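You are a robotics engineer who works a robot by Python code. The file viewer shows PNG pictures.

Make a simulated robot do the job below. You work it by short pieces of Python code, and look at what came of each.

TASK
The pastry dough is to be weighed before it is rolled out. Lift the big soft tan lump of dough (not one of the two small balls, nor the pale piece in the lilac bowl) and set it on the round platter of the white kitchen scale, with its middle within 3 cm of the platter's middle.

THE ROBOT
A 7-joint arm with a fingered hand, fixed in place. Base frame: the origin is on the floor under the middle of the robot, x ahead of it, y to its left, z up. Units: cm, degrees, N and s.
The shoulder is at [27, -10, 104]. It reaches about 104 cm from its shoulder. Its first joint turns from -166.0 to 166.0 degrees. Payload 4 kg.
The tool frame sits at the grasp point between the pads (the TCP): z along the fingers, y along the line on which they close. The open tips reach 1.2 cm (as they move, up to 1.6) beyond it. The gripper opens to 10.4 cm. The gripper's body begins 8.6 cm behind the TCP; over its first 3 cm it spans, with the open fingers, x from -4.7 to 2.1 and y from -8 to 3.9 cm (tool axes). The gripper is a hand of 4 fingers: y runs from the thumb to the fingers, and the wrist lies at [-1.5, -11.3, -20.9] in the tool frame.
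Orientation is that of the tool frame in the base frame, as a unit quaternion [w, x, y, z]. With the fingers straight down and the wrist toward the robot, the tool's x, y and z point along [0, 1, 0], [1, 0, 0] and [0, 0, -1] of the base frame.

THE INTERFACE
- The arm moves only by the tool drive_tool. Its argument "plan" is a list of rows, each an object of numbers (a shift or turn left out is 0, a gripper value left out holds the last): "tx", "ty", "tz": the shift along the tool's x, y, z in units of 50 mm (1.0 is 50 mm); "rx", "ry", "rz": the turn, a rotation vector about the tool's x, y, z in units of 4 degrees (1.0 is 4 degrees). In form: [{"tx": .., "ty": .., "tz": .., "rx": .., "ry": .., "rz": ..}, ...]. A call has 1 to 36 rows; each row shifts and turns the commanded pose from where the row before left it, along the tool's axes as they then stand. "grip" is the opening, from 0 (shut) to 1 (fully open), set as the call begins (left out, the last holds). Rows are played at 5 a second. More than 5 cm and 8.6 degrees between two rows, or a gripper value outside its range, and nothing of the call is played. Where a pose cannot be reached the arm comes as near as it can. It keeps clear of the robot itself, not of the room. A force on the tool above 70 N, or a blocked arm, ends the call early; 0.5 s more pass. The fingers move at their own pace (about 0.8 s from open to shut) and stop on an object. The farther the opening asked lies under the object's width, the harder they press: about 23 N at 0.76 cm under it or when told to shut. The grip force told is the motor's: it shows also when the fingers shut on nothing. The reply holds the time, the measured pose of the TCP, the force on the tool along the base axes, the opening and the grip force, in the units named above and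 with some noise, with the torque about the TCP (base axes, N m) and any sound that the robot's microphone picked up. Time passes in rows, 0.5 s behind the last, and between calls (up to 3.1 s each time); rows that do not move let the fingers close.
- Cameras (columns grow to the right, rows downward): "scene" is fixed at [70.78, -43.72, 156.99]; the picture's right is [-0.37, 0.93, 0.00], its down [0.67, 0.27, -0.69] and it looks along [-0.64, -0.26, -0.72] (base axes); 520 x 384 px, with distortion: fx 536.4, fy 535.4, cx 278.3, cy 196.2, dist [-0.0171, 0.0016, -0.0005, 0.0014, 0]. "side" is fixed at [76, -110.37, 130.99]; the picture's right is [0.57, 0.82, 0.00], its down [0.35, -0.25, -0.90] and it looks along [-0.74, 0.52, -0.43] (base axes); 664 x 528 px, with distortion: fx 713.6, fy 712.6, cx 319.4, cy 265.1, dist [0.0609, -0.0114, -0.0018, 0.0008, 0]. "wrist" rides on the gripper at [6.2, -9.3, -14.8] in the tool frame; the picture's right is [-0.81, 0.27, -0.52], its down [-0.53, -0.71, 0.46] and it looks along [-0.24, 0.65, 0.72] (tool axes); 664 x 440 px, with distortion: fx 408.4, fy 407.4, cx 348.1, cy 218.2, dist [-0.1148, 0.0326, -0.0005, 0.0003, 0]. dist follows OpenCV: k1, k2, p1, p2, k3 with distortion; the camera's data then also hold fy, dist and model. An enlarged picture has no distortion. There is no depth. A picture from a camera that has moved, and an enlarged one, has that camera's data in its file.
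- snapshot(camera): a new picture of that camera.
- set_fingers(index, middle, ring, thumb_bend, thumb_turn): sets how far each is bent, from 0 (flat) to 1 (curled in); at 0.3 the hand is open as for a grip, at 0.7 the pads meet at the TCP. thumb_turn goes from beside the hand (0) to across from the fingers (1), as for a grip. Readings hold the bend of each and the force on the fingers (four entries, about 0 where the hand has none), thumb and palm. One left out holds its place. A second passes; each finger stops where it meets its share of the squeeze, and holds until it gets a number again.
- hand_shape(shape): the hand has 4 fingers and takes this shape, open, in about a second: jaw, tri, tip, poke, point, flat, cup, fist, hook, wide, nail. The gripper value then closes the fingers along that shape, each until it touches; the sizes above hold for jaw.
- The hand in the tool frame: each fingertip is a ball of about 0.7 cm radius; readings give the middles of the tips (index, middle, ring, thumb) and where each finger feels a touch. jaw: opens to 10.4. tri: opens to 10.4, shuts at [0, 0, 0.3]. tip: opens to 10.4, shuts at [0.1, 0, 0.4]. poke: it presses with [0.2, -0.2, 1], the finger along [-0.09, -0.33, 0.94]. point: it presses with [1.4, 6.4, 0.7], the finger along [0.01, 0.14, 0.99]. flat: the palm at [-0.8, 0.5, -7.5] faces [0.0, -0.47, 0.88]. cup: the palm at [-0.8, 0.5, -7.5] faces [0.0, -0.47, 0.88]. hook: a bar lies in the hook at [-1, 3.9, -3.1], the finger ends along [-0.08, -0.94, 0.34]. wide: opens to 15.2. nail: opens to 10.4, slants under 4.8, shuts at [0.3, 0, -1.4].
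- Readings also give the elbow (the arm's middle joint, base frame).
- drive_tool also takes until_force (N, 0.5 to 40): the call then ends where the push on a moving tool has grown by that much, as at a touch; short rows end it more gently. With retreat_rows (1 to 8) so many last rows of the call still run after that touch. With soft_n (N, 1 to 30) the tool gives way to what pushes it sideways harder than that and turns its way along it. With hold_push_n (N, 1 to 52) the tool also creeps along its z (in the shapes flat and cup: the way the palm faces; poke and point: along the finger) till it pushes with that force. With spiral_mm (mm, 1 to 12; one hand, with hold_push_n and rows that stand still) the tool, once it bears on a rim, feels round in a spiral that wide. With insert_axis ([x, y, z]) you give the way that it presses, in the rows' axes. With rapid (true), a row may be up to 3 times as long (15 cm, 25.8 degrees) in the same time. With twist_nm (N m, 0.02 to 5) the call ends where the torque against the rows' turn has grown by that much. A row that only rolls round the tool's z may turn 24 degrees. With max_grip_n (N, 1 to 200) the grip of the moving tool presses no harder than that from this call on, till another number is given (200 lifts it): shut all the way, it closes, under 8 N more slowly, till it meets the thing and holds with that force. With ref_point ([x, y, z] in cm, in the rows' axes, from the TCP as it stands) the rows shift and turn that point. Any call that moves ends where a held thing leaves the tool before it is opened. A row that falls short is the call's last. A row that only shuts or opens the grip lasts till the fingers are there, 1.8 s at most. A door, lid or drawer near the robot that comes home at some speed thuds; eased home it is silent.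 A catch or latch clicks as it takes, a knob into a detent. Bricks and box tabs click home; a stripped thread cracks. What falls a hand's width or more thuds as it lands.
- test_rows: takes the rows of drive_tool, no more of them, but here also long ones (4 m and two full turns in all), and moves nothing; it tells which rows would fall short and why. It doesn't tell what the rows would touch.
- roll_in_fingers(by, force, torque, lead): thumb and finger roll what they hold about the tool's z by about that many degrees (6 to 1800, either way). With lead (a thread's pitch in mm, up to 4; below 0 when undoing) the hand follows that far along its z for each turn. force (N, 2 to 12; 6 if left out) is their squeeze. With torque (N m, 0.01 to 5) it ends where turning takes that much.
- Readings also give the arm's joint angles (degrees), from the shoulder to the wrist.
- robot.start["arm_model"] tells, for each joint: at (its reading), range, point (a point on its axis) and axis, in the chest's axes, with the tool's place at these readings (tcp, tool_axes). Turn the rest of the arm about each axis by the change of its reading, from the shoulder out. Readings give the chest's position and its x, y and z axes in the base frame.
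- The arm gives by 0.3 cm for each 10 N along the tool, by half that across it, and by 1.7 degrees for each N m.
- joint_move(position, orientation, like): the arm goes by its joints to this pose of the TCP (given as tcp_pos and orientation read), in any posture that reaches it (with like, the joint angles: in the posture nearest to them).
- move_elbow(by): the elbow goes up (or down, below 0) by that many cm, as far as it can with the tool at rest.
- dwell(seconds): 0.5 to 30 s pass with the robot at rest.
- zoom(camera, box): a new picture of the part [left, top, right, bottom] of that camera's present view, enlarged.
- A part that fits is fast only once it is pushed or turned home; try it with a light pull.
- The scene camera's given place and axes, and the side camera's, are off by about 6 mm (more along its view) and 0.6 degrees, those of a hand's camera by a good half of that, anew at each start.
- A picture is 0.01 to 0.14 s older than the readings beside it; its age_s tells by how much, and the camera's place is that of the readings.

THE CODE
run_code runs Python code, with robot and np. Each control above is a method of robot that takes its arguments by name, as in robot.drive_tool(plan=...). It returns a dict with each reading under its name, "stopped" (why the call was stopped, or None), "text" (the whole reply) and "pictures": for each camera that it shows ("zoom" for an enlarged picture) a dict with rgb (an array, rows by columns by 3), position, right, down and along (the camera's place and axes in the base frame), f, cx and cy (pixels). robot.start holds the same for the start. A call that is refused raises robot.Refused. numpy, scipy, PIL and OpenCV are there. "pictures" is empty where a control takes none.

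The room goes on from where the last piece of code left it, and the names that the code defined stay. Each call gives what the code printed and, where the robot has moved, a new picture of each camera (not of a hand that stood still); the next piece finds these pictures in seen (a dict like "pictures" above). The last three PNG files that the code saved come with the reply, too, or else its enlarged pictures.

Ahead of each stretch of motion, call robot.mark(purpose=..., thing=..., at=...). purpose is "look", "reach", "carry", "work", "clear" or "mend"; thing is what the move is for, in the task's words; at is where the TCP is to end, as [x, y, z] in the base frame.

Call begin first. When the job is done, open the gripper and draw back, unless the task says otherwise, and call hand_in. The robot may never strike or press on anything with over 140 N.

Request:
begin()

```text
The code runs in /workdir/runs/start0.
time_s: 0.0
tcp_pos: [17.6, -40.1, 108.89]
orientation: [0.0, 0.707, 0.707, 0.0]
ft_force: [-0.2, 0.3, 0.0]
torque: [-0.01, -0.01, -0.02]
gripper_width: 10.34
gripper_force: 0.1
shape: jaw
bend: [0.3, 0.3, 0.3, 0.3, 0.97]
finger forces: [0.0, 0.0, 0.0, 0.0, 0.1, 0.0]
fingertips: [[0.55, 5.82, 0.26], [-1.09, 5.86, 0.39], [-2.82, 5.96, -0.05], [0.02, -5.95, 0.22]]
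joint angles: [120.4, -0.4, -3.1, 122.3, 30.5, 81.9, -134.3]
elbow: [24.98, -13.0, 146.29]
chest position: [27.04, -0.18, 103.96]
chest axes: [[1.0, 0.0, -0.0011], [0.0, 1.0, 0.0013], [0.0011, -0.0013, 1.0]]
at 0 s; pictures: scene, wrist, side
```

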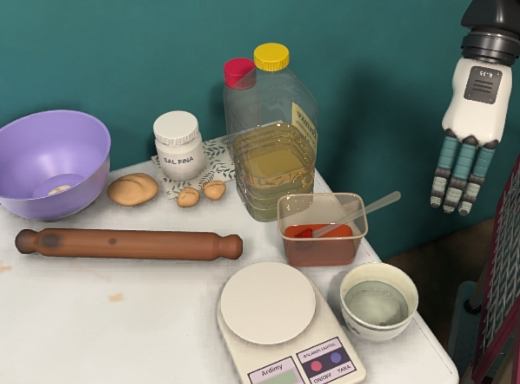

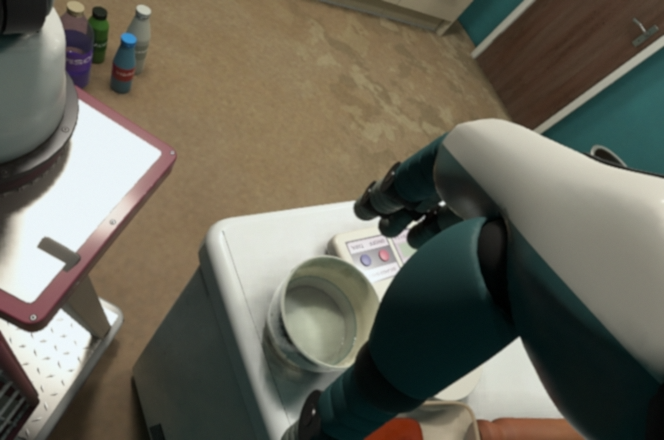

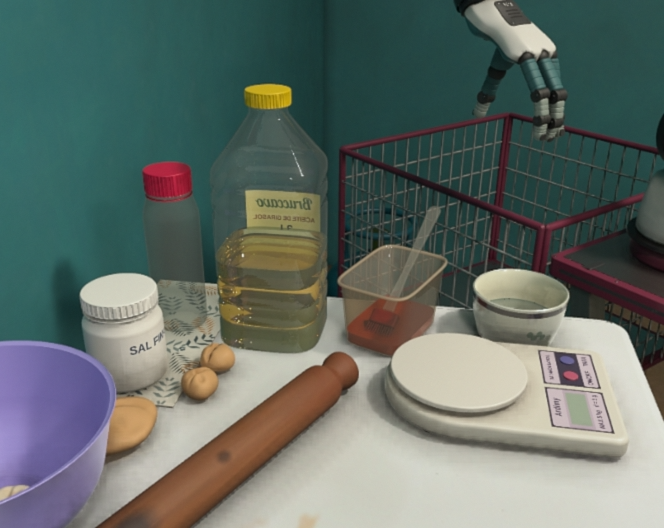

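```python
import numpy as np, json
from PIL import Image
print({k:v for k,v in robot.start.items() if k not in ('pictures','text')})
for c,p in robot.start['pictures'].items():
    print(c,{k:v for k,v in p.items() if k!='rgb'})
z1=robot.zoom(camera='scene',box=[70,130,250,250])
z2=robot.zoom(camera='side',box=[50,320,260,500])
z3=robot.zoom(camera='scene',box=[190,230,390,384])
for z in (z1,z2,z3):
    p=z['pictures']['zoom']; print({k:v for k,v in p.items() if k!='rgb'},p['rgb'].shape)
```

```text
{'stopped': None, 'time_s': 0.0, 'tcp_pos': [17.6, -40.1, 108.89], 'orientation': [0.0, 0.707, 0.707, 0.0], 'ft_force': [-0.2, 0.3, 0.0], 'torque': [-0.01, -0.01, -0.02], 'gripper_width': 10.34, 'gripper_force': 0.1, 'shape': 'jaw', 'bend': [0.3, 0.3, 0.3, 0.3, 0.97], 'finger forces': [0.0, 0.0, 0.0, 0.0, 0.1, 0.0], 'fingertips': [[0.55, 5.82, 0.26], [-1.09, 5.86, 0.39], [-2.82, 5.96, -0.05], [0.02, -5.95, 0.22]], 'joint angles': [120.4, -0.4, -3.1, 122.3, 30.5, 81.9, -134.3], 'elbow': [24.98, -13.0, 146.29], 'chest position': [27.04, -0.18, 103.96], 'chest axes': [[1.0, 0.0, -0.0011], [0.0, 1.0, 0.0013], [0.0011, -0.0013, 1.0]], 'arm_model': {'at': [120.38, -0.38, -3.06, 122.26, 30.47, 81.94, -134.3], 'range': [[-164.0, 164.0], [-84.0, 118.0], [-147.0, 147.0], [2.0, 147.0], [-164.0, 164.0], [-115.0, 115.0], [-172.0, 172.0]], 'point': [[-0.1, -9.88, -14.29], [-0.12, -9.86, 0.11], [-0.09, -9.77, 12.83], [-2.23, -12.9, 42.54], [-9.02, -23.2, 39.59], [-20.97, -41.34, 26.1], [-16.75, -41.34, 20.52]], 'axis': [[0.0011, -0.0013, -1.0], [0.8627, -0.5058, 0.0016], [0.0023, 0.0071, 1.0], [0.8344, -0.5511, 0.002], [-0.4672, -0.7094, -0.5277], [0.571, -0.6978, 0.4325], [0.6028, -0.0013, -0.7979]], 'slides': [False, False, False, False, False, False, False], 'tcp': [-9.59, -39.87, 5.19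], 'tool_axes': [[0.0, 1.0, -0.0016], [1.0, 0.0, 0.0012], [0.0012, -0.0016, -1.0]]}}
scene {'position': array([ 70.78, -43.72, 156.99]), 'right': array([-0.3698,  0.9291,  0.    ]), 'down': array([ 0.6711,  0.2671, -0.6916]), 'along': array([-0.6426, -0.2557, -0.7223]), 'f': 536.4, 'cx': 278.3, 'cy': 196.2, 'fy': 535.4, 'dist': array([-0.0171,  0.0016, -0.0005,  0.0014,  0.    ]), 'model': 'radial', 'age_s': 0.04}
wrist {'position': array([  8.43, -34.14, 123.65]), 'right': array([ 0.2755, -0.811 ,  0.516 ]), 'down': array([-0.7135, -0.5323, -0.4557]), 'along': array([ 0.6443, -0.2426, -0.7253]), 'f': 408.4, 'cx': 348.1, 'cy': 218.2, 'fy': 407.4, 'dist': array([-0.1148,  0.0326, -0.0005,  0.0003,  0.    ]), 'model': 'radial', 'age_s': 0.032}
side {'position': array([  76.  , -110.37,  130.99]), 'right': array([0.5734, 0.8193, 0.    ]), 'down': array([ 0.3522, -0.2465, -0.9029]), 'along': array([-0.7397,  0.5177, -0.4299]), 'f': 713.6, 'cx': 319.4, 'cy': 265.1, 'fy': 712.6, 'dist': array([ 0.0609, -0.0114, -0.0018,  0.0008,  0.    ]), 'model': 'radial', 'age_s': 0.024}
{'position': array([ 70.78, -43.72, 156.99]), 'right': array([-0.3698,  0.9291,  0.    ]), 'down': array([ 0.6711,  0.2671, -0.6916]), 'along': array([-0.6426, -0.2557, -0.7223]), 'f': 1541.4, 'cx': 601.2, 'cy': 210.2, 'age_s': 0.04} (385, 520, 3)
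{'position': array([  76.  , -110.37,  130.99]), 'right': array([0.5734, 0.8193, 0.    ]), 'down': array([ 0.3522, -0.2465, -0.9029]), 'along': array([-0.7397,  0.5177, -0.4299]), 'f': 2083.9, 'cx': 808.7, 'cy': -160.0, 'age_s': 0.024} (524, 664, 3)
{'position': array([ 70.78, -43.72, 156.99]), 'right': array([-0.3698,  0.9291,  0.    ]), 'down': array([ 0.6711,  0.2671, -0.6916]), 'along': array([-0.6426, -0.2557, -0.7223]), 'f': 1332.8, 'cx': 231.2, 'cy': -84.2, 'age_s': 0.04} (385, 520, 3)
at 0 s; pictures: 002_zoom.png, 003_zoom.png, 004_zoom.png
```

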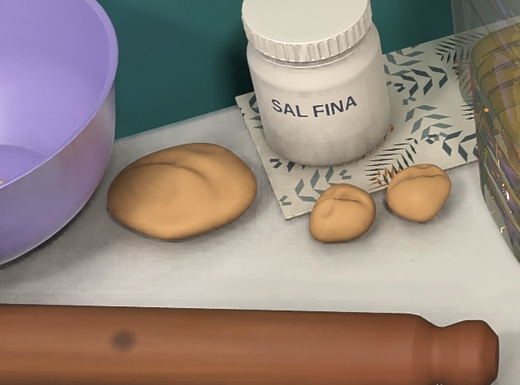

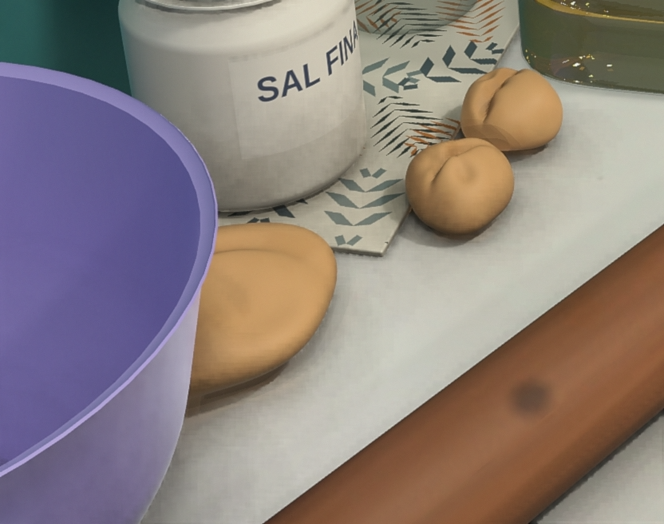

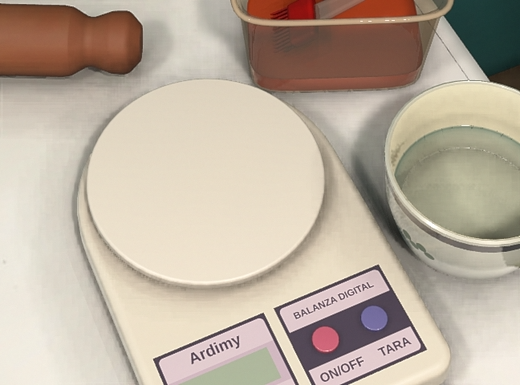

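```python
import cv2
Z1=z1['pictures']['zoom'];Z2=z2['pictures']['zoom'];Z3=z3['pictures']['zoom']
SC=robot.start['pictures']['scene'];SD=robot.start['pictures']['side'];WR=robot.start['pictures']['wrist']
def ray(p,u,v):
    if 'dist' in p and p.get('dist') is not None:
        K=np.array([[p['f'],0,p['cx']],[0,p.get('fy',p['f']),p['cy']],[0,0,1]])
        x,y=cv2.undistortPoints(np.array([[[u,v]]],float),K,np.array(p['dist'],float))[0,0]
    else:
        x=(u-p['cx'])/p['f'];y=(v-p['cy'])/p.get('fy',p['f'])
    d=np.array(p['right'])*x+np.array(p['down'])*y+np.array(p['along'])
    return np.array(p['position'],float),d/np.linalg.norm(d)
def tri(*obs):
    A=np.zeros((3,3));b=np.zeros(3);rs=[]
    for p,u,v in obs:
        o,d=ray(p,u,v);M=np.eye(3)-np.outer(d,d);A+=M;b+=M@o;rs.append((o,M))
    X=np.linalg.solve(A,b)
    return X.round(2),[round(float(np.linalg.norm(M@(X-o))),2) for o,M in rs]
def onz(p,u,v,z):
    o,d=ray(p,u,v);return (o+d*(z-o[2])/d[2]).round(2)
def proj(p,X):
    X=np.atleast_2d(np.array(X,float))-np.array(p['position'])
    c=np.stack([X@p['right'],X@p['down'],X@p['along']],1)
    K=np.array([[p['f'],0,p['cx']],[0,p.get('fy',p['f']),p['cy']],[0,0,1]])
    d=np.array(p['dist'],float) if p.get('dist') is not None else np.zeros(5)
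    return cv2.projectPoints(c,np.zeros(3),np.zeros(3),K,d)[0][:,0]
print('napkin corner',tri((Z1,286,219),(Z2,383,254)))
print('ball1',tri((Z1,342,213),(Z2,460,186)))
print('ball2',tri((Z1,419,192),(Z2,512,110)))
print('spot',tri((Z1,123,340),(Z2,530,397)))
print('platter',tri((SC,268,302),(SD,459,372)))
print('salt lid',tri((SC,175,124),(SD,118,289)))
print('yellow',tri((SC,271,51),(SD,268,90)))
print('red',tri((SC,239,67),(SD,167,169)))
print('pink btn',tri((SC,316,366),(SD,570,374)))
print('blue btn',tri((SC,336,357),(SD,567,360)))
z4=robot.zoom(camera='side',box=[370,300,640,470]);Z4=z4['pictures']['zoom']
z5=robot.zoom(camera='scene',box=[0,90,190,240]);Z5=z5['pictures']['zoom']
z6=robot.zoom(camera='scene',box=[90,155,180,222]);Z6=z6['pictures']['zoom']
```

```text
napkin corner (array([ 15.44, -87.49,  84.77]), [0.56, 0.56])
ball1 (array([ 14.47, -83.82,  85.77]), [0.58, 0.58])
ball2 (array([ 11.26, -79.94,  86.05]), [0.61, 0.61])
spot (array([ 30.13, -88.9 ,  88.91]), [0.42, 0.42])
platter (array([ 31.12, -61.21,  87.85]), [0.71, 0.71])
salt lid (array([  7.16, -89.01,  95.89]), [0.5, 0.5])
yellow (array([  7.7 , -69.85, 115.12]), [0.65, 0.65])
red (array([ -0.2 , -79.1 , 105.66]), [0.56, 0.56])
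pink btn (array([ 37.84, -51.34,  87.44]), [0.62, 0.62])
blue btn (array([ 35.67, -49.16,  87.37]), [0.76, 0.76])
at 0 s; pictures: 005_zoom.png, 006_zoom.png, 007_zoom.png
```

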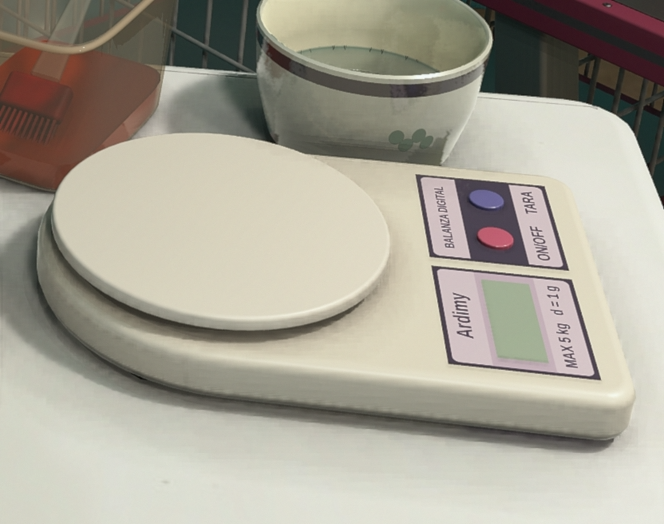

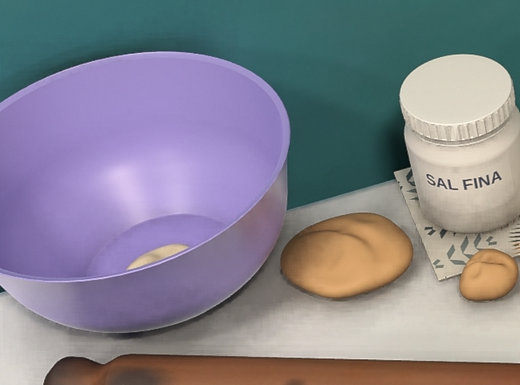

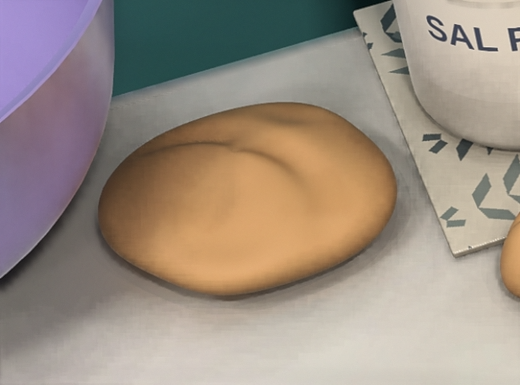

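```python
from scipy.spatial.transform import Rotation as Rot
def Rq(q): return Rot.from_quat([q[1],q[2],q[3],q[0]]).as_matrix()
def tips(r): return np.array(r['tcp_pos'])+np.array(r['fingertips'])@Rq(r['orientation']).T
T0=tips(robot.start);print(T0)
def draw(p,pts,name,rad=None,col=(255,0,0),scale=1):
    im=np.ascontiguousarray(p['rgb']).copy()
    if scale!=1: im=cv2.resize(im,None,fx=scale,fy=scale,interpolation=cv2.INTER_CUBIC)
    uv=proj(p,pts)
    for X,(u,v) in zip(np.atleast_2d(pts),uv):
        r=2 if rad is None else int(rad*p['f']*scale/((X-p['position'])@p['along']))
        cv2.circle(im,(int(round((u+.5)*scale-.5)),int(round((v+.5)*scale-.5))),r,col,1)
    Image.fromarray(im).save(name);return uv
za=robot.zoom(camera='scene',box=[410,150,500,225])['pictures']['zoom']
zb=robot.zoom(camera='side',box=[460,60,580,155])['pictures']['zoom']
print(draw(za,T0,'a.png',0.7));print(draw(zb,T0,'b.png',0.7))
```

```text
[[ 23.42 -39.55 108.63]
 [ 23.46 -41.19 108.5 ]
 [ 23.56 -42.92 108.94]
 [ 11.65 -40.08 108.67]]
[[268.13451786 355.29082281]
 [196.09585858 340.78969714]
 [125.72798389 311.10028806]
 [318.03856078  35.01896991]]
[[525.3742707  394.31554482]
 [476.11264606 412.2698564 ]
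 [428.83409161 405.37567147]
 [105.77194106 289.12500458]]
at 0 s; pictures: a.png, b.png
```

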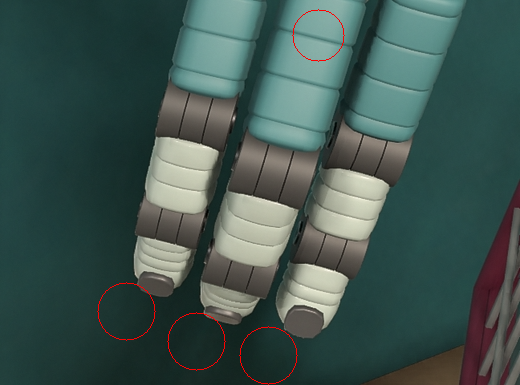

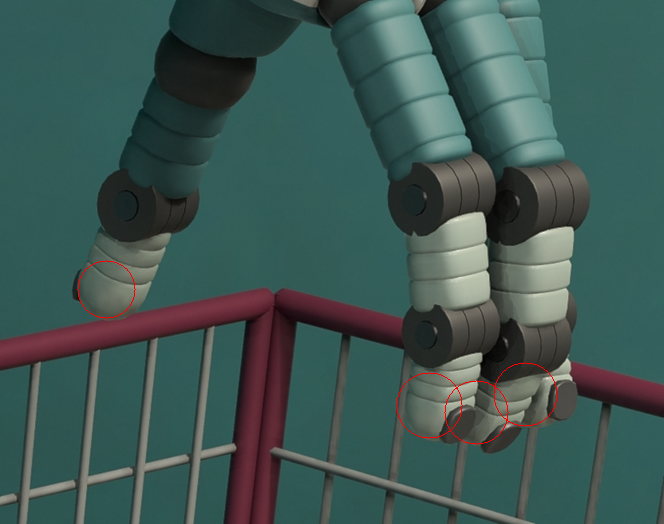

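```python
W1=robot.zoom(camera='wrist',box=[310,200,440,300])['pictures']['zoom']
S7=robot.zoom(camera='scene',box=[240,315,370,384])['pictures']['zoom']
S8=robot.zoom(camera='side',box=[520,340,640,450])['pictures']['zoom']
```

```text
at 0 s; pictures: 010_zoom.png, 011_zoom.png, 012_zoom.png
```

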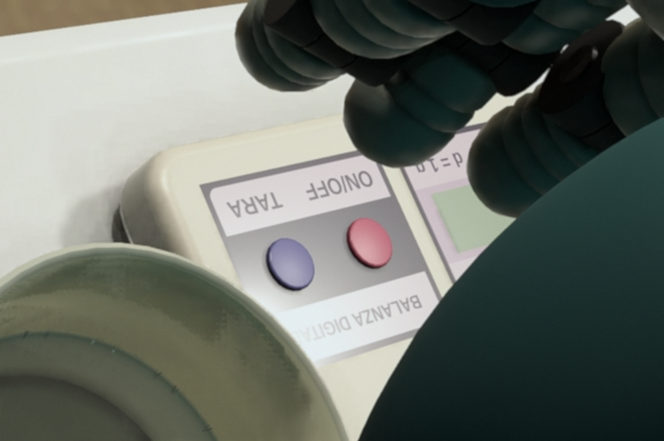

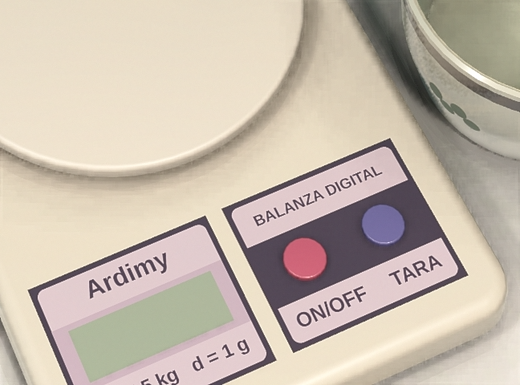

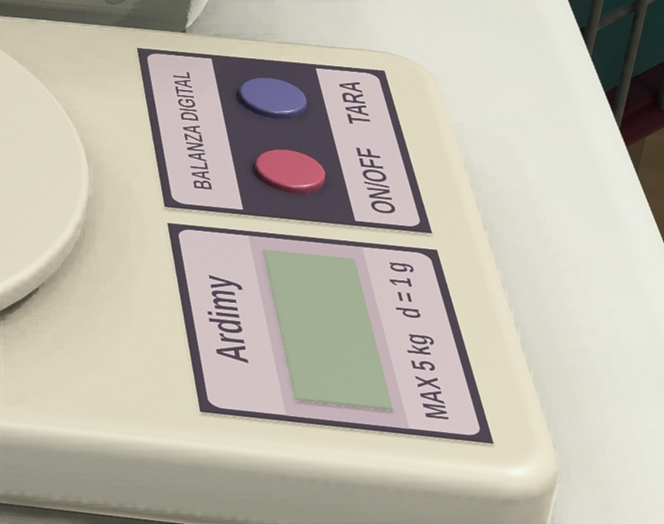

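```python
S9=robot.zoom(camera='scene',box=[140,30,310,160])['pictures']['zoom']
S10=robot.zoom(camera='side',box=[60,70,320,340])['pictures']['zoom']
S11=robot.zoom(camera='side',box=[0,320,200,528])['pictures']['zoom']
```

```text
at 0 s; pictures: 013_zoom.png, 014_zoom.png, 015_zoom.png
```

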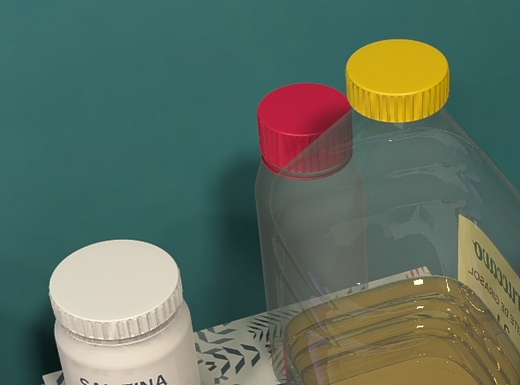

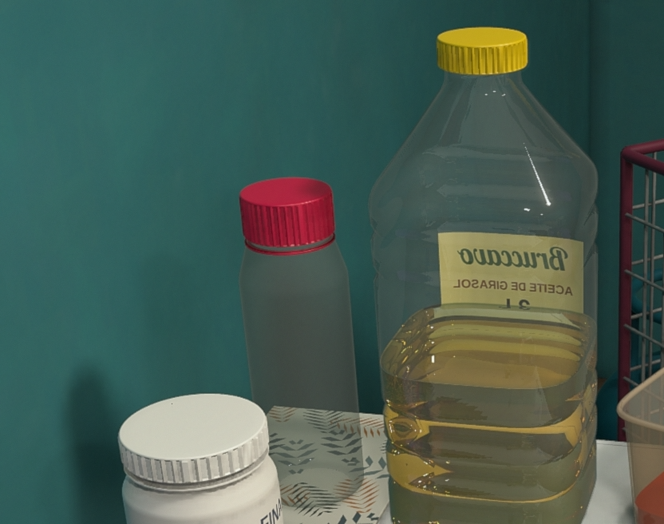

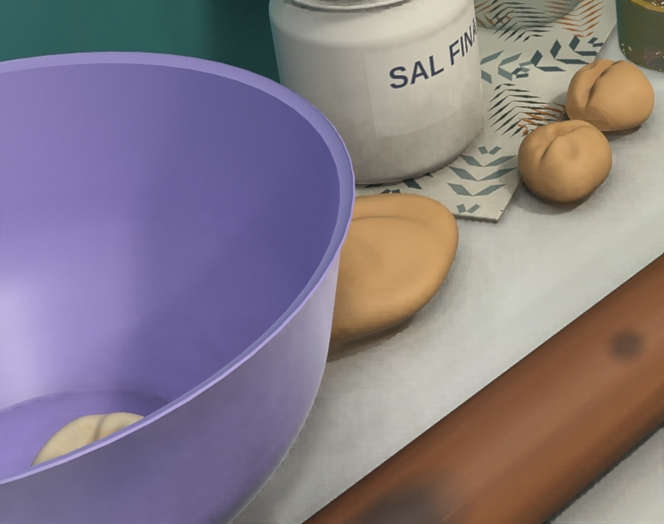

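```python
from scipy.optimize import least_squares
def adj(p,x):
    R=Rot.from_rotvec(np.radians(x[3:])).as_matrix()
    q=dict(p);q['position']=np.array(p['position'])+x[:3]
    for k in('right','down','along'):q[k]=R@np.array(p[k])
    return q
# cam id: 0 scene,1 side,2 wrist
pts={
'blue':[(0,S7,383,224),(1,S8,273,96),(2,W1,291,264)],
'pink':[(0,S7,305,258),(1,S8,291,169),(2,W1,371,242)],
'c1':[(0,S7,468,276),(1,S8,385,70),(2,W1,200,184)],
'c2':[(0,S7,390,139),(1,S8,137,48)],
'c3':[(0,S7,222,208),(1,S8,164,206)],
'c4':[(0,S7,294,352),(1,S8,431,232)],
'c5':[(0,S7,206,216),(1,S8,168,223),],
'c6':[(0,S7,28,289),(1,S8,200,411)],
'napkin':[(0,Z1,286,219),(1,Z2,383,254)],
'ball1':[(0,Z1,342,213),(1,Z2,460,186)],
'ball2':[(0,Z1,419,192),(1,Z2,512,110)],
'spot':[(0,Z1,123,340),(1,Z2,530,397)],
'salt':[(0,S9,114,279),(1,S10,193,425)],
'red':[(0,S9,304,109),(1,S10,286,191)],
'yellow':[(0,S9,397,66),(1,S10,482,37)],
}
known=[(0,za,305,306,T0[0]),(0,za,231,293,T0[1]),(0,za,163,263,T0[2]),(1,zb,436,410,T0[2]),(1,zb,108,291,T0[3]),
       (2,W1,520,163,T0[2]),(2,W1,402,115,T0[1]),(2,W1,284,45,T0[0])]
names=list(pts)
X0=np.array([tri(*[(p,u,v) for c,p,u,v in pts[n]])[0] for n in names])
sig=np.array([[.4]*3+[.4]*3,[.4]*3+[.4]*3,[.25]*3+[.25]*3])
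def res(x,det=False):
    C=x[:18].reshape(3,6);X=x[18:].reshape(-1,3);r=list((C/sig).ravel())
    for n,P in zip(names,X):
        for c,p,u,v in pts[n]:
            e=(proj(adj(p,C[c]),P)[0]-[u,v])/p['f']*1000/(1.5 if n in('ball1','ball2','spot') else .7); r+=list(e)
            if det:print(n,c,e.round(1))
    for c,p,u,v,P in known:
        e=(proj(adj(p,C[c]),P)[0]-[u,v])/p['f']*1000/(2.5 if c<2 else 8); r+=list(e)
        if det:print('tip',c,e.round(1))
    return np.array(r)
s=least_squares(res,np.r_[np.zeros(18),X0.ravel()])
C=s.x[:18].reshape(3,6);print(C.round(2));res(s.x,True)
for n,P in zip(names,s.x[18:].reshape(-1,3)):print(n,P.round(2))
cov=np.linalg.inv(s.jac.T@s.jac);print(np.sqrt(np.diag(cov))[18:].reshape(-1,3).round(2)[8])
```

```text
[[ 0.38 -0.31 -0.25 -0.26 -0.74 -0.11]
 [ 0.07  0.16 -0.11  0.17 -0.01  0.25]
 [ 0.26  0.32  0.07 -0.01 -0.07  0.04]]
blue 0 [0.3 0.4]
blue 1 [-0.4 -0.1]
blue 2 [ 0.1 -0. ]
pink 0 [-0.2  0.3]
pink 1 [-0.1 -0.3]
pink 2 [-0.1  0.1]
c1 0 [0.  0.2]
c1 1 [-0.1 -0.1]
c1 2 [0. 0.]
c2 0 [ 0.  -0.1]
c2 1 [0.1 0.1]
c3 0 [ 0. -0.]
c3 1 [0. 0.]
c4 0 [-0.   0.1]
c4 1 [-0.1 -0.1]
c5 0 [ 0.  -0.2]
c5 1 [0.1 0.1]
c6 0 [ 0.  -0.2]
c6 1 [0.1 0.1]
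napkin 0 [-0.  -0.1]
napkin 1 [0.  0.1]
ball1 0 [-0. -0.]
ball1 1 [0. 0.]
ball2 0 [-0. -0.]
ball2 1 [0. 0.]
spot 0 [-0.  -0.7]
spot 1 [0.4 0.4]
salt 0 [0.  0.2]
salt 1 [-0.1 -0.1]
red 0 [0. 0.]
red 1 [-0. -0.]
yellow 0 [0.  0.1]
yellow 1 [-0.  -0.1]
tip 0 [-0.3 -0.1]
tip 0 [-0.1 -0.2]
tip 0 [-0.5 -0.1]
tip 1 [0.1 0.2]
tip 1 [0.6 0.4]
tip 2 [-0.2 -0.3]
tip 2 [-1.1 -0.5]
tip 2 [ 0.2 -0.7]
blue [ 36.71 -49.82  87.75]
pink [ 38.87 -51.94  87.77]
c1 [ 37.41 -46.6   87.66]
c2 [ 33.45 -50.58  87.62]
c3 [ 38.08 -55.23  87.59]
c4 [ 42.02 -51.23  87.6 ]
c5 [ 38.54 -55.64  87.57]
c6 [ 43.2  -60.32  87.56]
napkin [ 16.91 -87.7   85.2 ]
ball1 [ 15.91 -84.09  86.15]
ball2 [ 12.71 -80.26  86.38]
spot [ 31.37 -89.1   89.41]
salt [  8.54 -89.16  95.96]
red [  0.85 -79.39 105.48]
yellow [  8.7  -70.23 114.85]
[0.23 0.2  0.24]
at 0 s; pictures: none, as the robot has not moved
```

```python
A0=lambda p:adj(p,C[0]);A1=lambda p:adj(p,C[1])
def fitcircle(obs,x0):
    def r(x):
        o=[]
        for p,L in obs:
            for u,v in L:
                a,d=ray(p,u,v);P=a+d*(x[2]-a[2])/d[2];o.append(np.hypot(*(P[:2]-x[:2]))-x[3])
        return o
    s=least_squares(r,x0);return s.x.round(2),np.round(s.fun,2)
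print('platter',fitcircle([(A0(Z3),[(87,182),(205,80),(325,180),(200,283),(120,110),(290,108),(120,252),(290,250)]),
   (A1(Z4),[(53,207),(180,133),(389,240),(250,320),(100,150),(320,162),(120,288),(350,294)])],[32,-61,88,7]))
print('bowl',fitcircle([(A0(Z5),[(160,52),(240,66),(289,125),(265,195),(200,246),(100,279),(30,279),(60,72),(0,103)]),
   (A1(S11),[(0,62),(120,52),(250,70),(320,112),(354,180),(335,262),(260,350),(150,423),(0,484)])],[20,-108,96,12]))
print('salt',fitcircle([(A0(S9),[(50,287),(115,240),(178,272),(112,319)]),(A1(S10),[(119,434),(200,394),(267,420),(185,460)])],[8,-89,96,4]))
# dough silhouettes
def mask(p,seed):
    hsv=cv2.cvtColor(np.ascontiguousarray(p['rgb']),cv2.COLOR_RGB2HSV)
    m=((hsv[...,0]>8)&(hsv[...,0]<22)&(hsv[...,1]>85)&(hsv[...,2]>60)).astype(np.uint8)
    m=cv2.morphologyEx(m,cv2.MORPH_OPEN,np.ones((3,3)))
    n,l=cv2.connectedComponents(m);m=(l==l[seed[1],seed[0]]).astype(np.uint8)
    c=max(cv2.findContours(m,cv2.RETR_EXTERNAL,cv2.CHAIN_APPROX_NONE)[0],key=len)[:,0]
    return c
c0=mask(Z6,(260,220));c1=mask(Z2,(270,300));c1=c1[c1[:,0]>222]
def ell_res(x,obs):
    c=x[:3];R=Rot.from_euler('z',x[6],degrees=True).as_matrix();S=np.diag(1/x[3:6])@R.T;o=[]
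    for rays in obs:
        for a,d in rays:
            a2=S@(a-c);d2=S@d;d2/=np.linalg.norm(d2);w=a2-d2*(a2@d2);n=np.linalg.norm(w)
            o.append((n-1)/np.linalg.norm(S.T@(w/n)))
    return np.array(o)
obs=[[ray(A0(Z6),u,v) for u,v in c0[::12]],[ray(A1(Z2),u,v) for u,v in c1[::6]]]
s=least_squares(ell_res,[16,-94,86,3.5,5,1.5,0],args=(obs,));print('dough',s.x.round(2),np.abs(s.fun).max());DE=s.x
for b,(sd0,sd1) in {'b1':((342,220),(460,190))}.items():
    pass
for z in (86,86.5):
    P=np.array([onz(A0(Z6),u,v,z) for u,v in c0[::40]]);print(z,P[:,:2].tolist())
print(np.array([onz(A1(Z2),u,v,86.3) for u,v in c1[::25]])[:,:2].tolist())
```

```text
platter (array([ 32.11, -61.77,  88.72,   7.  ]), array([ 0.  , -0.15,  0.06,  0.02,  0.05, -0.04, -0.02, -0.03,  0.02,
        0.04,  0.01,  0.11,  0.06, -0.01, -0.03, -0.11]))
bowl (array([  22.98, -106.68,   96.07,   11.27]), array([-0.07, -0.08, -0.06,  0.11,  0.13,  0.14,  0.05, -0.01,  0.07,
        0.09,  0.04,  0.06, -0.09, -0.12, -0.09, -0.07, -0.06, -0.04]))
salt (array([  8.49, -89.16,  95.92,   3.88]), array([-0.02, -0.02, -0.03, -0.17, -0.02,  0.04,  0.11,  0.12]))
dough [ 17.98 -94.36  86.36   3.72   4.66   1.76  26.38] 0.16314484594956016
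86 [[13.77, -96.4], [14.57, -97.43], [15.53, -98.35], [16.76, -99.09], [18.55, -99.31], [20.2, -98.62], [21.35, -97.02], [21.77, -95.38], [21.79, -93.9], [21.48, -92.64], [20.67, -91.7], [19.74, -90.83], [18.5, -90.12], [16.72, -89.97], [15.13, -90.82], [13.92, -92.62], [13.34, -94.49], [13.57, -95.87]]
86.5 [[14.18, -96.03], [14.97, -97.05], [15.92, -97.97], [17.14, -98.7], [18.92, -98.92], [20.56, -98.23], [21.7, -96.65], [22.12, -95.02], [22.14, -93.55], [21.83, -92.3], [21.02, -91.37], [20.1, -90.5], [18.87, -89.79], [17.1, -89.65], [15.53, -90.49], [14.32, -92.28], [13.74, -94.13], [13.97, -95.5]]
[[13.82, -91.45], [13.55, -92.28], [22.45, -94.91], [22.45, -94.14], [21.96, -93.47], [21.38, -92.44], [20.48, -91.46], [19.43, -90.62], [18.2, -89.95], [16.67, -89.63], [15.29, -89.96], [14.49, -90.58], [13.98, -91.32]]
at 0 s; pictures: none, as the robot has not moved
```

```python
H0=robot.zoom(camera='scene',box=[390,30,520,225])['pictures']['zoom']
H1=robot.zoom(camera='side',box=[430,0,610,150])['pictures']['zoom']
J0=robot.zoom(camera='scene',box=[130,100,240,215])['pictures']['zoom']
for p in (H0,H1,J0):print(p['rgb'].shape,p['f'],p['cx'],p['cy'])
```

```text
(385, 520, 3) 1054.0 -34.3 328.1
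(524, 664, 3) 2511.9 -365.5 923.5
(385, 520, 3) 1788.8 571.8 322.1
at 0 s; pictures: 016_zoom.png, 017_zoom.png, 018_zoom.png
```

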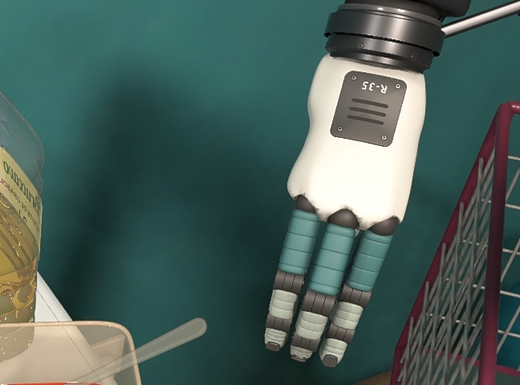

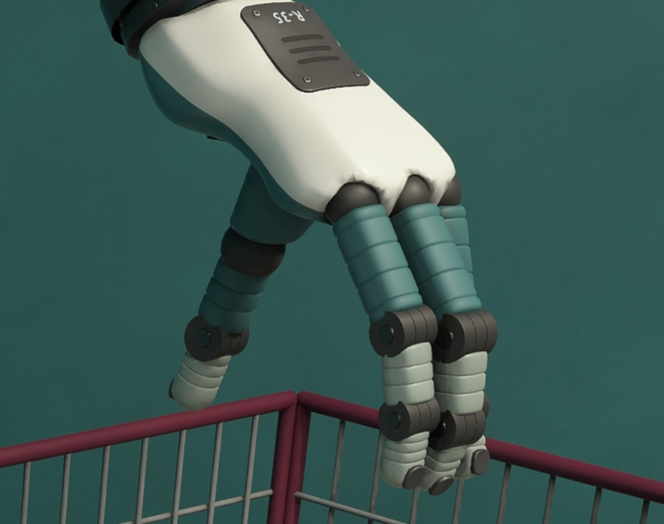

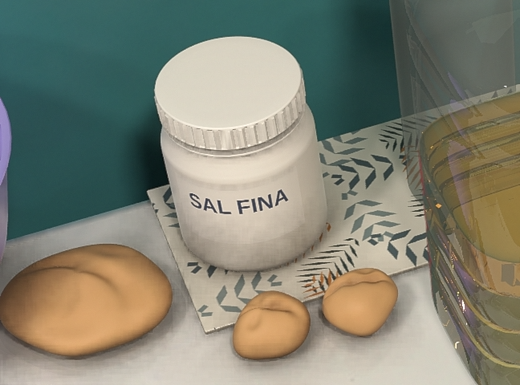

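```python
R0=Rq(robot.start['orientation']);P0=np.array(robot.start['tcp_pos'])
tt=lambda X:((np.array(X)-P0)@R0).round(2)
for n,a,b in [('ringMCP',(305,209),(353,207)),('midMCP',(343,224),(413,200)),('idxMCP',(385,231),(437,197)),('ringPIP',(289,283),(404,329)),('midPIP',(319,303),(466,334)),
  ('ringDIP',(280,322),(409,418)),('midDIP',(306,343),(460,427)),('s1',(352,78),(257,13)),('s2',(339,130),(306,79)),('s3',(385,138),(358,73))]:
    X,e=tri((A0(H0),*a),(A1(H1),*b));print(n,tt(X),e)
def ontoolx(p,u,v,x):
    o,d=ray(p,u,v);o=(o-P0)@R0;d=d@R0;return (o+d*(x-o[0])/d[0]).round(2)
for n,a in [('thIP',(217,337)),('thMCP',(253,250)),('thtip',(193,388)),('thbase',(280,190))]:print(n,ontoolx(A1(H1),*a,0))
for n,a in [('palm1',(322,222)),('palm2',(280,195)),('palm3',(225,145)),('palm4',(165,122)),('palm5',(140,60))]:print(n,ontoolx(A1(H1),*a,-3.5))
# silhouettes of a body of revolution: radius at height
def rev(p,u,v,cx,cy):
    o,d=ray(p,u,v);t=-((o[:2]-[cx,cy])@d[:2])/(d[:2]@d[:2]);X=o+t*d;return round(float(np.hypot(X[0]-cx,X[1]-cy)),2),round(float(X[2]),2)
print('jar',[rev(A0(J0),u,v,8.5,-89.16) for u,v in[(160,150),(170,200),(178,235),(315,125),(324,175),(328,210)]])
print('jar',[rev(A1(Z2),u,v,8.5,-89.16) for u,v in[(120,20),(357,20),(364,100),(365,140)]])
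# bowl profile bound from the silhouettes
for z in(85,86,87,88,90,92,94):
    m=[]
    for p,L in [(A0(Z5),[(289,160),(286,205),(275,240),(255,272),(225,302),(190,321),(140,332),(80,328),(40,315)]),(A1(S11),[(345,240),(334,300),(326,360),(305,425),(275,475),(232,522)])]:
        m.append(min(np.hypot(*(onz(p,u,v,z)[:2]-[22.98,-106.68])) for u,v in L))
    print('bowl r',z,np.round(m,2))
print('back edge',onz(A0(Z6),113,97,84.8),onz(A0(Z6),355,30,84.8))
print('pin ends',tri((A0(SC),241,246),(A1(SD),346,368)),onz(A0(SC),18,241,87.3),onz(A0(SC),241,246,87.3))
print('napkin far corner',onz(A0(J0),147,191,85))
print('scale corner',tri((A0(S7),505,320),(A1(Z4),575,185)))
print('flour spot',tri((A0(SC),116,298),(A1(SD),308,521)))
```

```text
ringMCP [-3.23  3.1  -8.08] [0.07, 0.07]
midMCP [-1.02  3.71 -8.16] [0.1, 0.1]
idxMCP [ 1.27  2.95 -7.86] [0.2, 0.2]
ringPIP [-2.96  5.58 -4.52] [0.11, 0.11]
midPIP [-1.05  6.5  -4.33] [0.05, 0.05]
ringDIP [-2.81  6.1  -1.72] [0.07, 0.07]
midDIP [-1.06  6.84 -1.31] [0.09, 0.09]
s1 [ -2.69  -2.36 -13.59] [0.03, 0.03]
s2 [ -2.62   0.02 -11.69] [0.08, 0.08]
s3 [ -0.1    0.   -11.74] [0.04, 0.04]
thIP [ 0.   -5.14 -2.06]
thMCP [ 0.   -3.87 -5.38]
thtip [ 0.   -6.06 -0.  ]
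thbase [ 0.   -2.93 -7.58]
palm1 [-3.5   2.06 -7.53]
palm2 [-3.5   0.16 -8.14]
palm3 [-3.5  -2.48 -9.43]
palm4 [-3.5  -5.32 -9.86]
palm5 [ -3.5   -6.76 -11.77]
jar [(4.32, 92.22), (4.41, 88.53), (4.42, 85.81), (4.2, 92.13), (4.29, 88.4), (4.22, 85.68)]
jar [(4.15, 92.21), (4.29, 90.77), (4.24, 87.2), (4.12, 85.38)]
bowl r 85 [5.72 6.25]
bowl r 86 [6.74 6.86]
bowl r 87 [7.64 7.57]
bowl r 88 [8.39 8.37]
bowl r 90 [9.57 9.54]
bowl r 92 [10.4  10.02]
bowl r 94 [10.72 10.6 ]
back edge [  14.42 -102.3    84.8 ] [  8.6  -96.38  84.8 ]
pin ends (array([ 23.45, -70.14,  87.14]), [0.13, 0.13]) [  35.96 -105.22   87.3 ] [ 23.42 -70.14  87.3 ]
napkin far corner [  7.98 -96.77  85.  ]
scale corner (array([ 38.13, -45.07,  87.37]), [0.17, 0.17])
flour spot (array([ 38.32, -84.96,  85.29]), [0.14, 0.14])
at 0 s; pictures: none, as the robot has not moved
```

```python
TZ=85.0
def caps(a,b,r0,r1,n=5):
    a=np.array(a,float);b=np.array(b,float)
    return [np.r_[a+(b-a)*t,r0+(r1-r0)*t] for t in np.linspace(0,1,n)]
HM=[]
for m,p,d,t in [((1.2,3.1,-8.0),(0.85,5.9,-4.4),(0.65,6.4,-1.4),(0.55,5.82,0.26)),((-1.05,3.6,-8.2),(-1.05,6.5,-4.33),(-1.06,6.84,-1.31),(-1.09,5.86,.39)),((-3.3,3.1,-8.08),(-2.96,5.58,-4.52),(-2.81,6.1,-1.72),(-2.82,5.96,-.05))]:
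    HM+=caps(m,p,1.15,1.05)+caps(p,d,1.05,.95)+caps(d,t,.95,.72,3)
HM+=caps((0,-5.95,.22),(0,-5.14,-2.06),.75,1.1,3)+caps((0,-5.14,-2.06),(.3,-3.87,-5.38),1.1,1.3)+caps((.3,-3.87,-5.38),(.6,-2.5,-9),1.4,1.9)
for x in(-3.2,-1.2,0.8):
    HM+=caps((x,2.3,-8.7),(x,-5,-13.5),1.55,1.6,8)+caps((x,0,-9.6),(x,-5.3,-11.3),1.5,1.5,5)
HM+=caps((-1.5,-8.3,-16.9),(-1.5,-11.3,-20.9),4.3,5.5,3)
HM+=[np.array([6.2,-9.3,-14.8,3.0]),np.array([6.7,-10.6,-16.3,3.0])]
HM=np.array(HM)
def sd_rev(P,c,prof):
    r=np.hypot(P[:,0]-c[0],P[:,1]-c[1]);Q=np.stack([r,P[:,2]],1)
    poly=np.array([(0,prof[0][1])]+list(prof)+[(0,prof[-1][1])],float);d=np.full(len(P),1e9)
    for a,b in zip(poly[:-1],poly[1:]):
        t=np.clip((Q-a)@(b-a)/((b-a)@(b-a)),0,1);d=np.minimum(d,np.linalg.norm(Q-a-t[:,None]*(b-a),axis=1))
    pr=np.array(prof,float);ins=(P[:,2]<pr[-1,1])&(P[:,2]>pr[0,1])&(r<np.interp(P[:,2],pr[:,1],pr[:,0]))
    return np.where(ins,-d,d)
def sd_cap(P,a,b,r):
    a=np.array(a,float);b=np.array(b,float);t=np.clip((P-a)@(b-a)/max((b-a)@(b-a),1e-9),0,1);return np.linalg.norm(P-a-t[:,None]*(b-a),axis=1)-r
OB={'bowl':lambda P:sd_rev(P,(22.98,-106.68),[(5.8,85),(6.8,86),(7.6,87),(8.4,88),(9.55,90),(10.3,92),(10.8,94),(11.3,95.7),(11.3,96.2)]),
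 'jar':lambda P:sd_rev(P,(8.5,-89.16),[(4.3,85),(4.3,92.4),(3.7,93.6),(3.95,94.2),(3.95,96)]),
 'ball':lambda P:np.minimum(sd_cap(P,(15.9,-84.1,86.4),(15.9,-84.1,86.4),2.1),sd_cap(P,(12.7,-80.3,86.5),(12.7,-80.3,86.5),2.1)),
 'pin':lambda P:sd_cap(P,(24,-71.8,87.4),(35.5,-103.6,87.4),2.5),
 'oil':lambda P:sd_rev(P,(8.7,-70.2),[(8,85),(8,105),(2.6,112),(2.6,115)]),
 'red':lambda P:sd_rev(P,(.85,-79.4),[(3.3,85),(3.3,105.6)])}
def clear(p,R,M=HM):
    P=p+M[:,:3]@R.T;return {k:round(float((f(P)-M[:,3]).min()),2) for k,f in OB.items()}
def ori(yaw,ty=0,tx=0):
    y=np.array([np.cos(np.radians(yaw)),np.sin(np.radians(yaw)),0]);z=np.array([0,0,-1.]);R=np.stack([np.cross(y,z),y,z],1)
    return R@Rot.from_euler('y',ty,degrees=True).as_matrix()@Rot.from_euler('x',tx,degrees=True).as_matrix()
DC=np.array([17.95,-94.3,86.5])
sil=np.array([onz(A0(Z6),u,v,86.4)[:2] for u,v in c0[::4]])
for yaw in(200,210,220,230,240):
    y=ori(yaw)[:2,1];e=(sil-DC[:2])@y;print('yaw',yaw,'extent',e.min().round(2),e.max().round(2))
    for tx in(0,6,-6):
      best=[]
      for ty in(0,4,8,12,16,20):
        for off in(0,-.5,-1):
            R=ori(yaw,ty,tx);p=DC-R[:,0]*off-R[:,1]*0.3;p[2]=86.3;c=clear(p,R);best.append((min(c.values()),ty,off,c))
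      best.sort(key=lambda a:-a[0]);print('  tx',tx,best[0],best[1][:3],best[2][:3])
print(ori(220,10,6).round(2))
```

```text
yaw 200 extent -4.3 4.26
  tx 0 (0.14, 12, -1, {'bowl': 0.7, 'jar': 0.14, 'ball': 6.96, 'pin': 3.96, 'oil': 10.75, 'red': 13.4}) (0.07, 8, -1) (-0.02, 8, -0.5)
  tx 6 (-0.05, 12, -1, {'bowl': 0.59, 'jar': -0.05, 'ball': 7.13, 'pin': 3.89, 'oil': 9.65, 'red': 13.02}) (-0.06, 8, -1) (-0.15, 8, -0.5)
  tx -6 (0.26, 12, -1, {'bowl': 0.71, 'jar': 0.26, 'ball': 6.81, 'pin': 4.05, 'oil': 12.04, 'red': 13.63}) (0.1, 8, -0.5) (0.04, 8, -1)
yaw 210 extent -4.27 4.24
  tx 0 (0.53, 12, -1, {'bowl': 0.56, 'jar': 0.53, 'ball': 7.18, 'pin': 3.88, 'oil': 8.57, 'red': 13.45}) (0.43, 8, -0.5) (0.27, 4, 0)
  tx 6 (0.36, 12, -1, {'bowl': 0.55, 'jar': 0.36, 'ball': 7.45, 'pin': 3.83, 'oil': 7.84, 'red': 13.25}) (0.31, 8, -0.5) (0.23, 4, 0)
  tx -6 (0.56, 12, -1, {'bowl': 0.56, 'jar': 0.73, 'ball': 6.91, 'pin': 3.98, 'oil': 9.57, 'red': 13.7}) (0.41, 8, -0.5) (0.35, 16, -1)
yaw 220 extent -4.2 4.18
  tx 0 (0.46, 8, 0, {'bowl': 0.56, 'jar': 0.46, 'ball': 5.87, 'pin': 4.33, 'oil': 6.9, 'red': 13.24}) (0.39, 12, -0.5) (0.38, 16, -1)
  tx 6 (0.26, 8, 0, {'bowl': 0.5, 'jar': 0.26, 'ball': 5.91, 'pin': 4.29, 'oil': 6.72, 'red': 13.16}) (0.24, 12, -0.5) (0.17, 16, -1)
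  tx -6 (0.62, 12, -0.5, {'bowl': 0.73, 'jar': 0.62, 'ball': 6.23, 'pin': 4.26, 'oil': 6.58, 'red': 13.24}) (0.61, 8, 0) (0.55, 16, -1)
yaw 230 extent -4.2 4.23
  tx 0 (0.19, 12, -0.5, {'bowl': 0.19, 'jar': 0.56, 'ball': 5.27, 'pin': 4.53, 'oil': 3.89, 'red': 11.86}) (0.16, 16, -1) (0.11, 8, 0)
  tx 6 (0.08, 16, -1, {'bowl': 0.08, 'jar': 0.27, 'ball': 5.6, 'pin': 4.31, 'oil': 3.08, 'red': 9.7}) (0.03, 12, -0.5) (-0.02, 8, 0)
  tx -6 (0.32, 8, 0, {'bowl': 0.32, 'jar': 0.73, 'ball': 4.89, 'pin': 4.86, 'oil': 4.92, 'red': 13.26}) (0.3, 12, -0.5) (0.25, 16, -1)
yaw 240 extent -4.34 4.33
  tx 0 (-0.09, 12, 0, {'bowl': -0.09, 'jar': 0.03, 'ball': 3.93, 'pin': 5.38, 'oil': 1.63, 'red': 9.2}) (-0.18, 16, -0.5) (-0.32, 20, -1)
  tx 6 (-0.19, 12, 0, {'bowl': -0.19, 'jar': -0.13, 'ball': 3.99, 'pin': 5.41, 'oil': 2.51, 'red': 8.3}) (-0.34, 16, -0.5) (-0.59, 8, 0)
  tx -6 (0.0, 12, 0, {'bowl': 0.0, 'jar': 0.16, 'ball': 3.86, 'pin': 5.45, 'oil': 1.24, 'red': 10.37}) (-0.11, 16, -0.5) (-0.32, 8, 0)
[[ 0.63 -0.75  0.19]
 [-0.75 -0.65 -0.07]
 [ 0.17 -0.1  -0.98]]
at 0 s; pictures: none, as the robot has not moved
```

```python
from scipy.optimize import minimize
def clr(p,R,M=HM):
    P=p+M[:,:3]@R.T;return {k:float((f(P)-M[:,3]).min()) for k,f in OB.items()}
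for yaw in(210,215,220):
  for tx in(-3,-5):
    best=[]
    for ty in(6,8,10,12,14):
      for off in(-.3,-.6,-.9):
        R=ori(yaw,ty,tx);p=DC-R[:,0]*off-R[:,1]*0.6;p[2]=86.6;c=clear(p,R);best.append((min(c.values()),ty,off,c['bowl'],c['jar']))
    best.sort(key=lambda a:-a[0]);print(yaw,tx,best[:3])
RG=ori(214,11,-3);PG=DC-RG[:,0]*(-.7)-RG[:,1]*0.6;PG[2]=86.7
print(PG,clear(PG,RG));print((PG+np.array(robot.start['fingertips'])@RG.T).round(2))
# dough surface points
th=np.linspace(0,2*np.pi,24,endpoint=False);Rz=Rot.from_euler('z',DE[6],degrees=True).as_matrix()
DP=np.concatenate([np.stack([4.0*np.cos(th)*np.cos(e),4.75*np.sin(th)*np.cos(e),np.full(24,1.8*np.sin(e))],1) for e in(-.6,0,.5,1.0,1.4)])@Rz.T+[17.98,-94.36,86.4]
def dclr(p,R):
    P=p+HM[:,:3]@R.T;return float((np.linalg.norm(P[:,None]-DP[None],axis=2).min(1)-HM[:,3]).min())
print('dough clearance',dclr(PG,RG))
yv=RG[:,1].copy();yv[2]=0;yv/=np.linalg.norm(yv);xv=np.cross(yv,[0,0,-1.])
print('in:')
for h,s in[(0,0),(1,0),(2,.4),(3,1.0),(4.5,2),(7,3.5),(10,5),(14,6.5)]:
    b=max(((min(list(clr(PG+[0,0,h]-yv*s+xv*a,RG).values())),a) for a in np.arange(-4,1.1,.2)))
    p=PG+[0,0,h]-yv*s+xv*b[1];print(h,s,np.round(b,2),p.round(2),round(dclr(p,RG),2),clear(p,RG))
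print('out:')
for h,s in[(0,0),(.7,.3),(1.5,1),(2.5,2),(4,3.3),(6,4.7),(9,6),(12,7)]:
    def f(a):
        d=np.array([0,0,h])-yv*s+xv*a;c=clr(PG+d,RG);c2={k:float(g(DP+d-yv*.6).min()) for k,g in OB.items()};return min(min(c.values()),min(c2.values())),a,c,c2
    b=max((f(a) for a in np.arange(-6,1.1,.2)),key=lambda t:t[0]);print(h,s,np.round(b[:2],2),{k:round(v,1) for k,v in b[2].items()},{k:round(v,1) for k,v in b[3].items()})
```

```text
210 -3 [(0.59, 12, -0.9, 0.59, 0.66), (0.56, 10, -0.6, 0.56, 0.58), (0.51, 8, -0.3, 0.55, 0.51)]
210 -5 [(0.59, 12, -0.9, 0.59, 0.73), (0.58, 10, -0.6, 0.58, 0.65), (0.54, 8, -0.3, 0.56, 0.54)]
215 -3 [(0.64, 14, -0.9, 0.72, 0.64), (0.57, 12, -0.6, 0.71, 0.57), (0.49, 10, -0.3, 0.72, 0.49)]
215 -5 [(0.69, 14, -0.9, 0.73, 0.69), (0.61, 12, -0.6, 0.73, 0.61), (0.54, 10, -0.3, 0.72, 0.54)]
220 -3 [(0.55, 14, -0.9, 0.55, 0.77), (0.54, 10, -0.3, 0.54, 0.72), (0.54, 12, -0.6, 0.54, 0.75)]
220 -5 [(0.59, 14, -0.9, 0.59, 0.84), (0.58, 10, -0.3, 0.58, 0.74), (0.58, 12, -0.6, 0.58, 0.81)]
[ 18.83433463 -94.53957549  86.7       ] {'bowl': 0.49, 'jar': 0.73, 'ball': 7.13, 'pin': 3.67, 'oil': 8.28, 'red': 13.52}
[[ 14.3  -98.24  86.85]
 [ 13.38 -96.95  86.41]
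 [ 12.32 -95.51  86.52]
 [ 23.82 -91.32  86.18]]
dough clearance 0.5838924678106148
in:
0 0 [ 0.53 -0.2 ] [ 18.72 -94.37  86.7 ] 0.58 {'bowl': 0.68, 'jar': 0.53, 'ball': 6.94, 'pin': 3.72, 'oil': 8.1, 'red': 13.33}
1 0 [ 0.53 -0.2 ] [ 18.72 -94.37  87.7 ] 0.93 {'bowl': 0.53, 'jar': 0.68, 'ball': 7.19, 'pin': 3.62, 'oil': 8.23, 'red': 13.33}
2 0.4 [ 0.66 -0.4 ] [ 18.95 -93.99  88.7 ] 1.11 {'bowl': 0.66, 'jar': 0.76, 'ball': 7.42, 'pin': 3.32, 'oil': 8.39, 'red': 13.25}
3 1.0 [ 0.79 -0.6 ] [ 19.34 -93.49  89.7 ] 1.63 {'bowl': 0.79, 'jar': 0.87, 'ball': 7.81, 'pin': 2.99, 'oil': 8.64, 'red': 13.24}
4.5 2 [ 0.88 -1.  ] [ 19.95 -92.6   91.2 ] 2.57 {'bowl': 1.07, 'jar': 0.88, 'ball': 8.01, 'pin': 2.82, 'oil': 8.96, 'red': 13.21}
7 3.5 [ 1.31 -1.6 ] [ 20.87 -91.28  93.7 ] 4.8 {'bowl': 1.41, 'jar': 1.31, 'ball': 8.11, 'pin': 3.66, 'oil': 9.36, 'red': 13.29}
10 5 [ 2.28 -2.2 ] [ 21.8  -89.95  96.7 ] 7.71 {'bowl': 2.28, 'jar': 2.38, 'ball': 9.4, 'pin': 5.87, 'oil': 9.1, 'red': 13.37}
14 6.5 [ 5.19 -2.6 ] [ 22.83 -88.79 100.7 ] 11.75 {'bowl': 5.19, 'jar': 5.24, 'ball': 12.4, 'pin': 9.58, 'oil': 9.59, 'red': 13.6}
out:
0 0 [ 0.53 -0.2 ] {'bowl': 0.7, 'jar': 0.5, 'ball': 6.9, 'pin': 3.7, 'oil': 8.1, 'red': 13.3} {'bowl': 1.3, 'jar': 2.2, 'ball': 3.3, 'pin': 6.4, 'oil': 12.8, 'red': 14.8}
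0.7 0.3 [ 0.55 -0.2 ] {'bowl': 0.5, 'jar': 0.7, 'ball': 7.2, 'pin': 3.3, 'oil': 8.3, 'red': 13.4} {'bowl': 1.0, 'jar': 2.4, 'ball': 3.2, 'pin': 6.0, 'oil': 12.8, 'red': 14.9}
1.5 1 [ 0.68 -0.4 ] {'bowl': 0.7, 'jar': 0.8, 'ball': 7.4, 'pin': 2.7, 'oil': 8.5, 'red': 13.4} {'bowl': 0.9, 'jar': 2.6, 'ball': 3.0, 'pin': 5.4, 'oil': 12.4, 'red': 15.0}
2.5 2 [ 0.86 -0.8 ] {'bowl': 1.0, 'jar': 0.9, 'ball': 7.4, 'pin': 2.0, 'oil': 8.7, 'red': 13.4} {'bowl': 1.0, 'jar': 3.0, 'ball': 2.8, 'pin': 4.7, 'oil': 11.9, 'red': 15.0}
4 3.3 [ 1.19 -1.2 ] {'bowl': 1.3, 'jar': 1.3, 'ball': 6.8, 'pin': 1.5, 'oil': 9.1, 'red': 13.6} {'bowl': 1.2, 'jar': 3.7, 'ball': 3.4, 'pin': 4.1, 'oil': 11.4, 'red': 15.2}
6 4.7 [ 1.73 -1.8 ] {'bowl': 1.8, 'jar': 1.8, 'ball': 6.7, 'pin': 2.2, 'oil': 9.3, 'red': 13.6} {'bowl': 1.7, 'jar': 4.5, 'ball': 4.4, 'pin': 4.1, 'oil': 10.8, 'red': 15.3}
9 6 [ 2.39 -2.8 ] {'bowl': 3.0, 'jar': 2.4, 'ball': 8.0, 'pin': 4.7, 'oil': 8.5, 'red': 13.2} {'bowl': 2.4, 'jar': 5.4, 'ball': 6.7, 'pin': 5.7, 'oil': 9.8, 'red': 15.2}
12 7 [ 3.96 -3.2 ] {'bowl': 4.4, 'jar': 4.0, 'ball': 10.3, 'pin': 7.6, 'oil': 8.5, 'red': 13.3} {'bowl': 4.0, 'jar': 6.6, 'ball': 9.5, 'pin': 8.1, 'oil': 9.5, 'red': 15.5}
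at 0 s; pictures: none, as the robot has not moved
```

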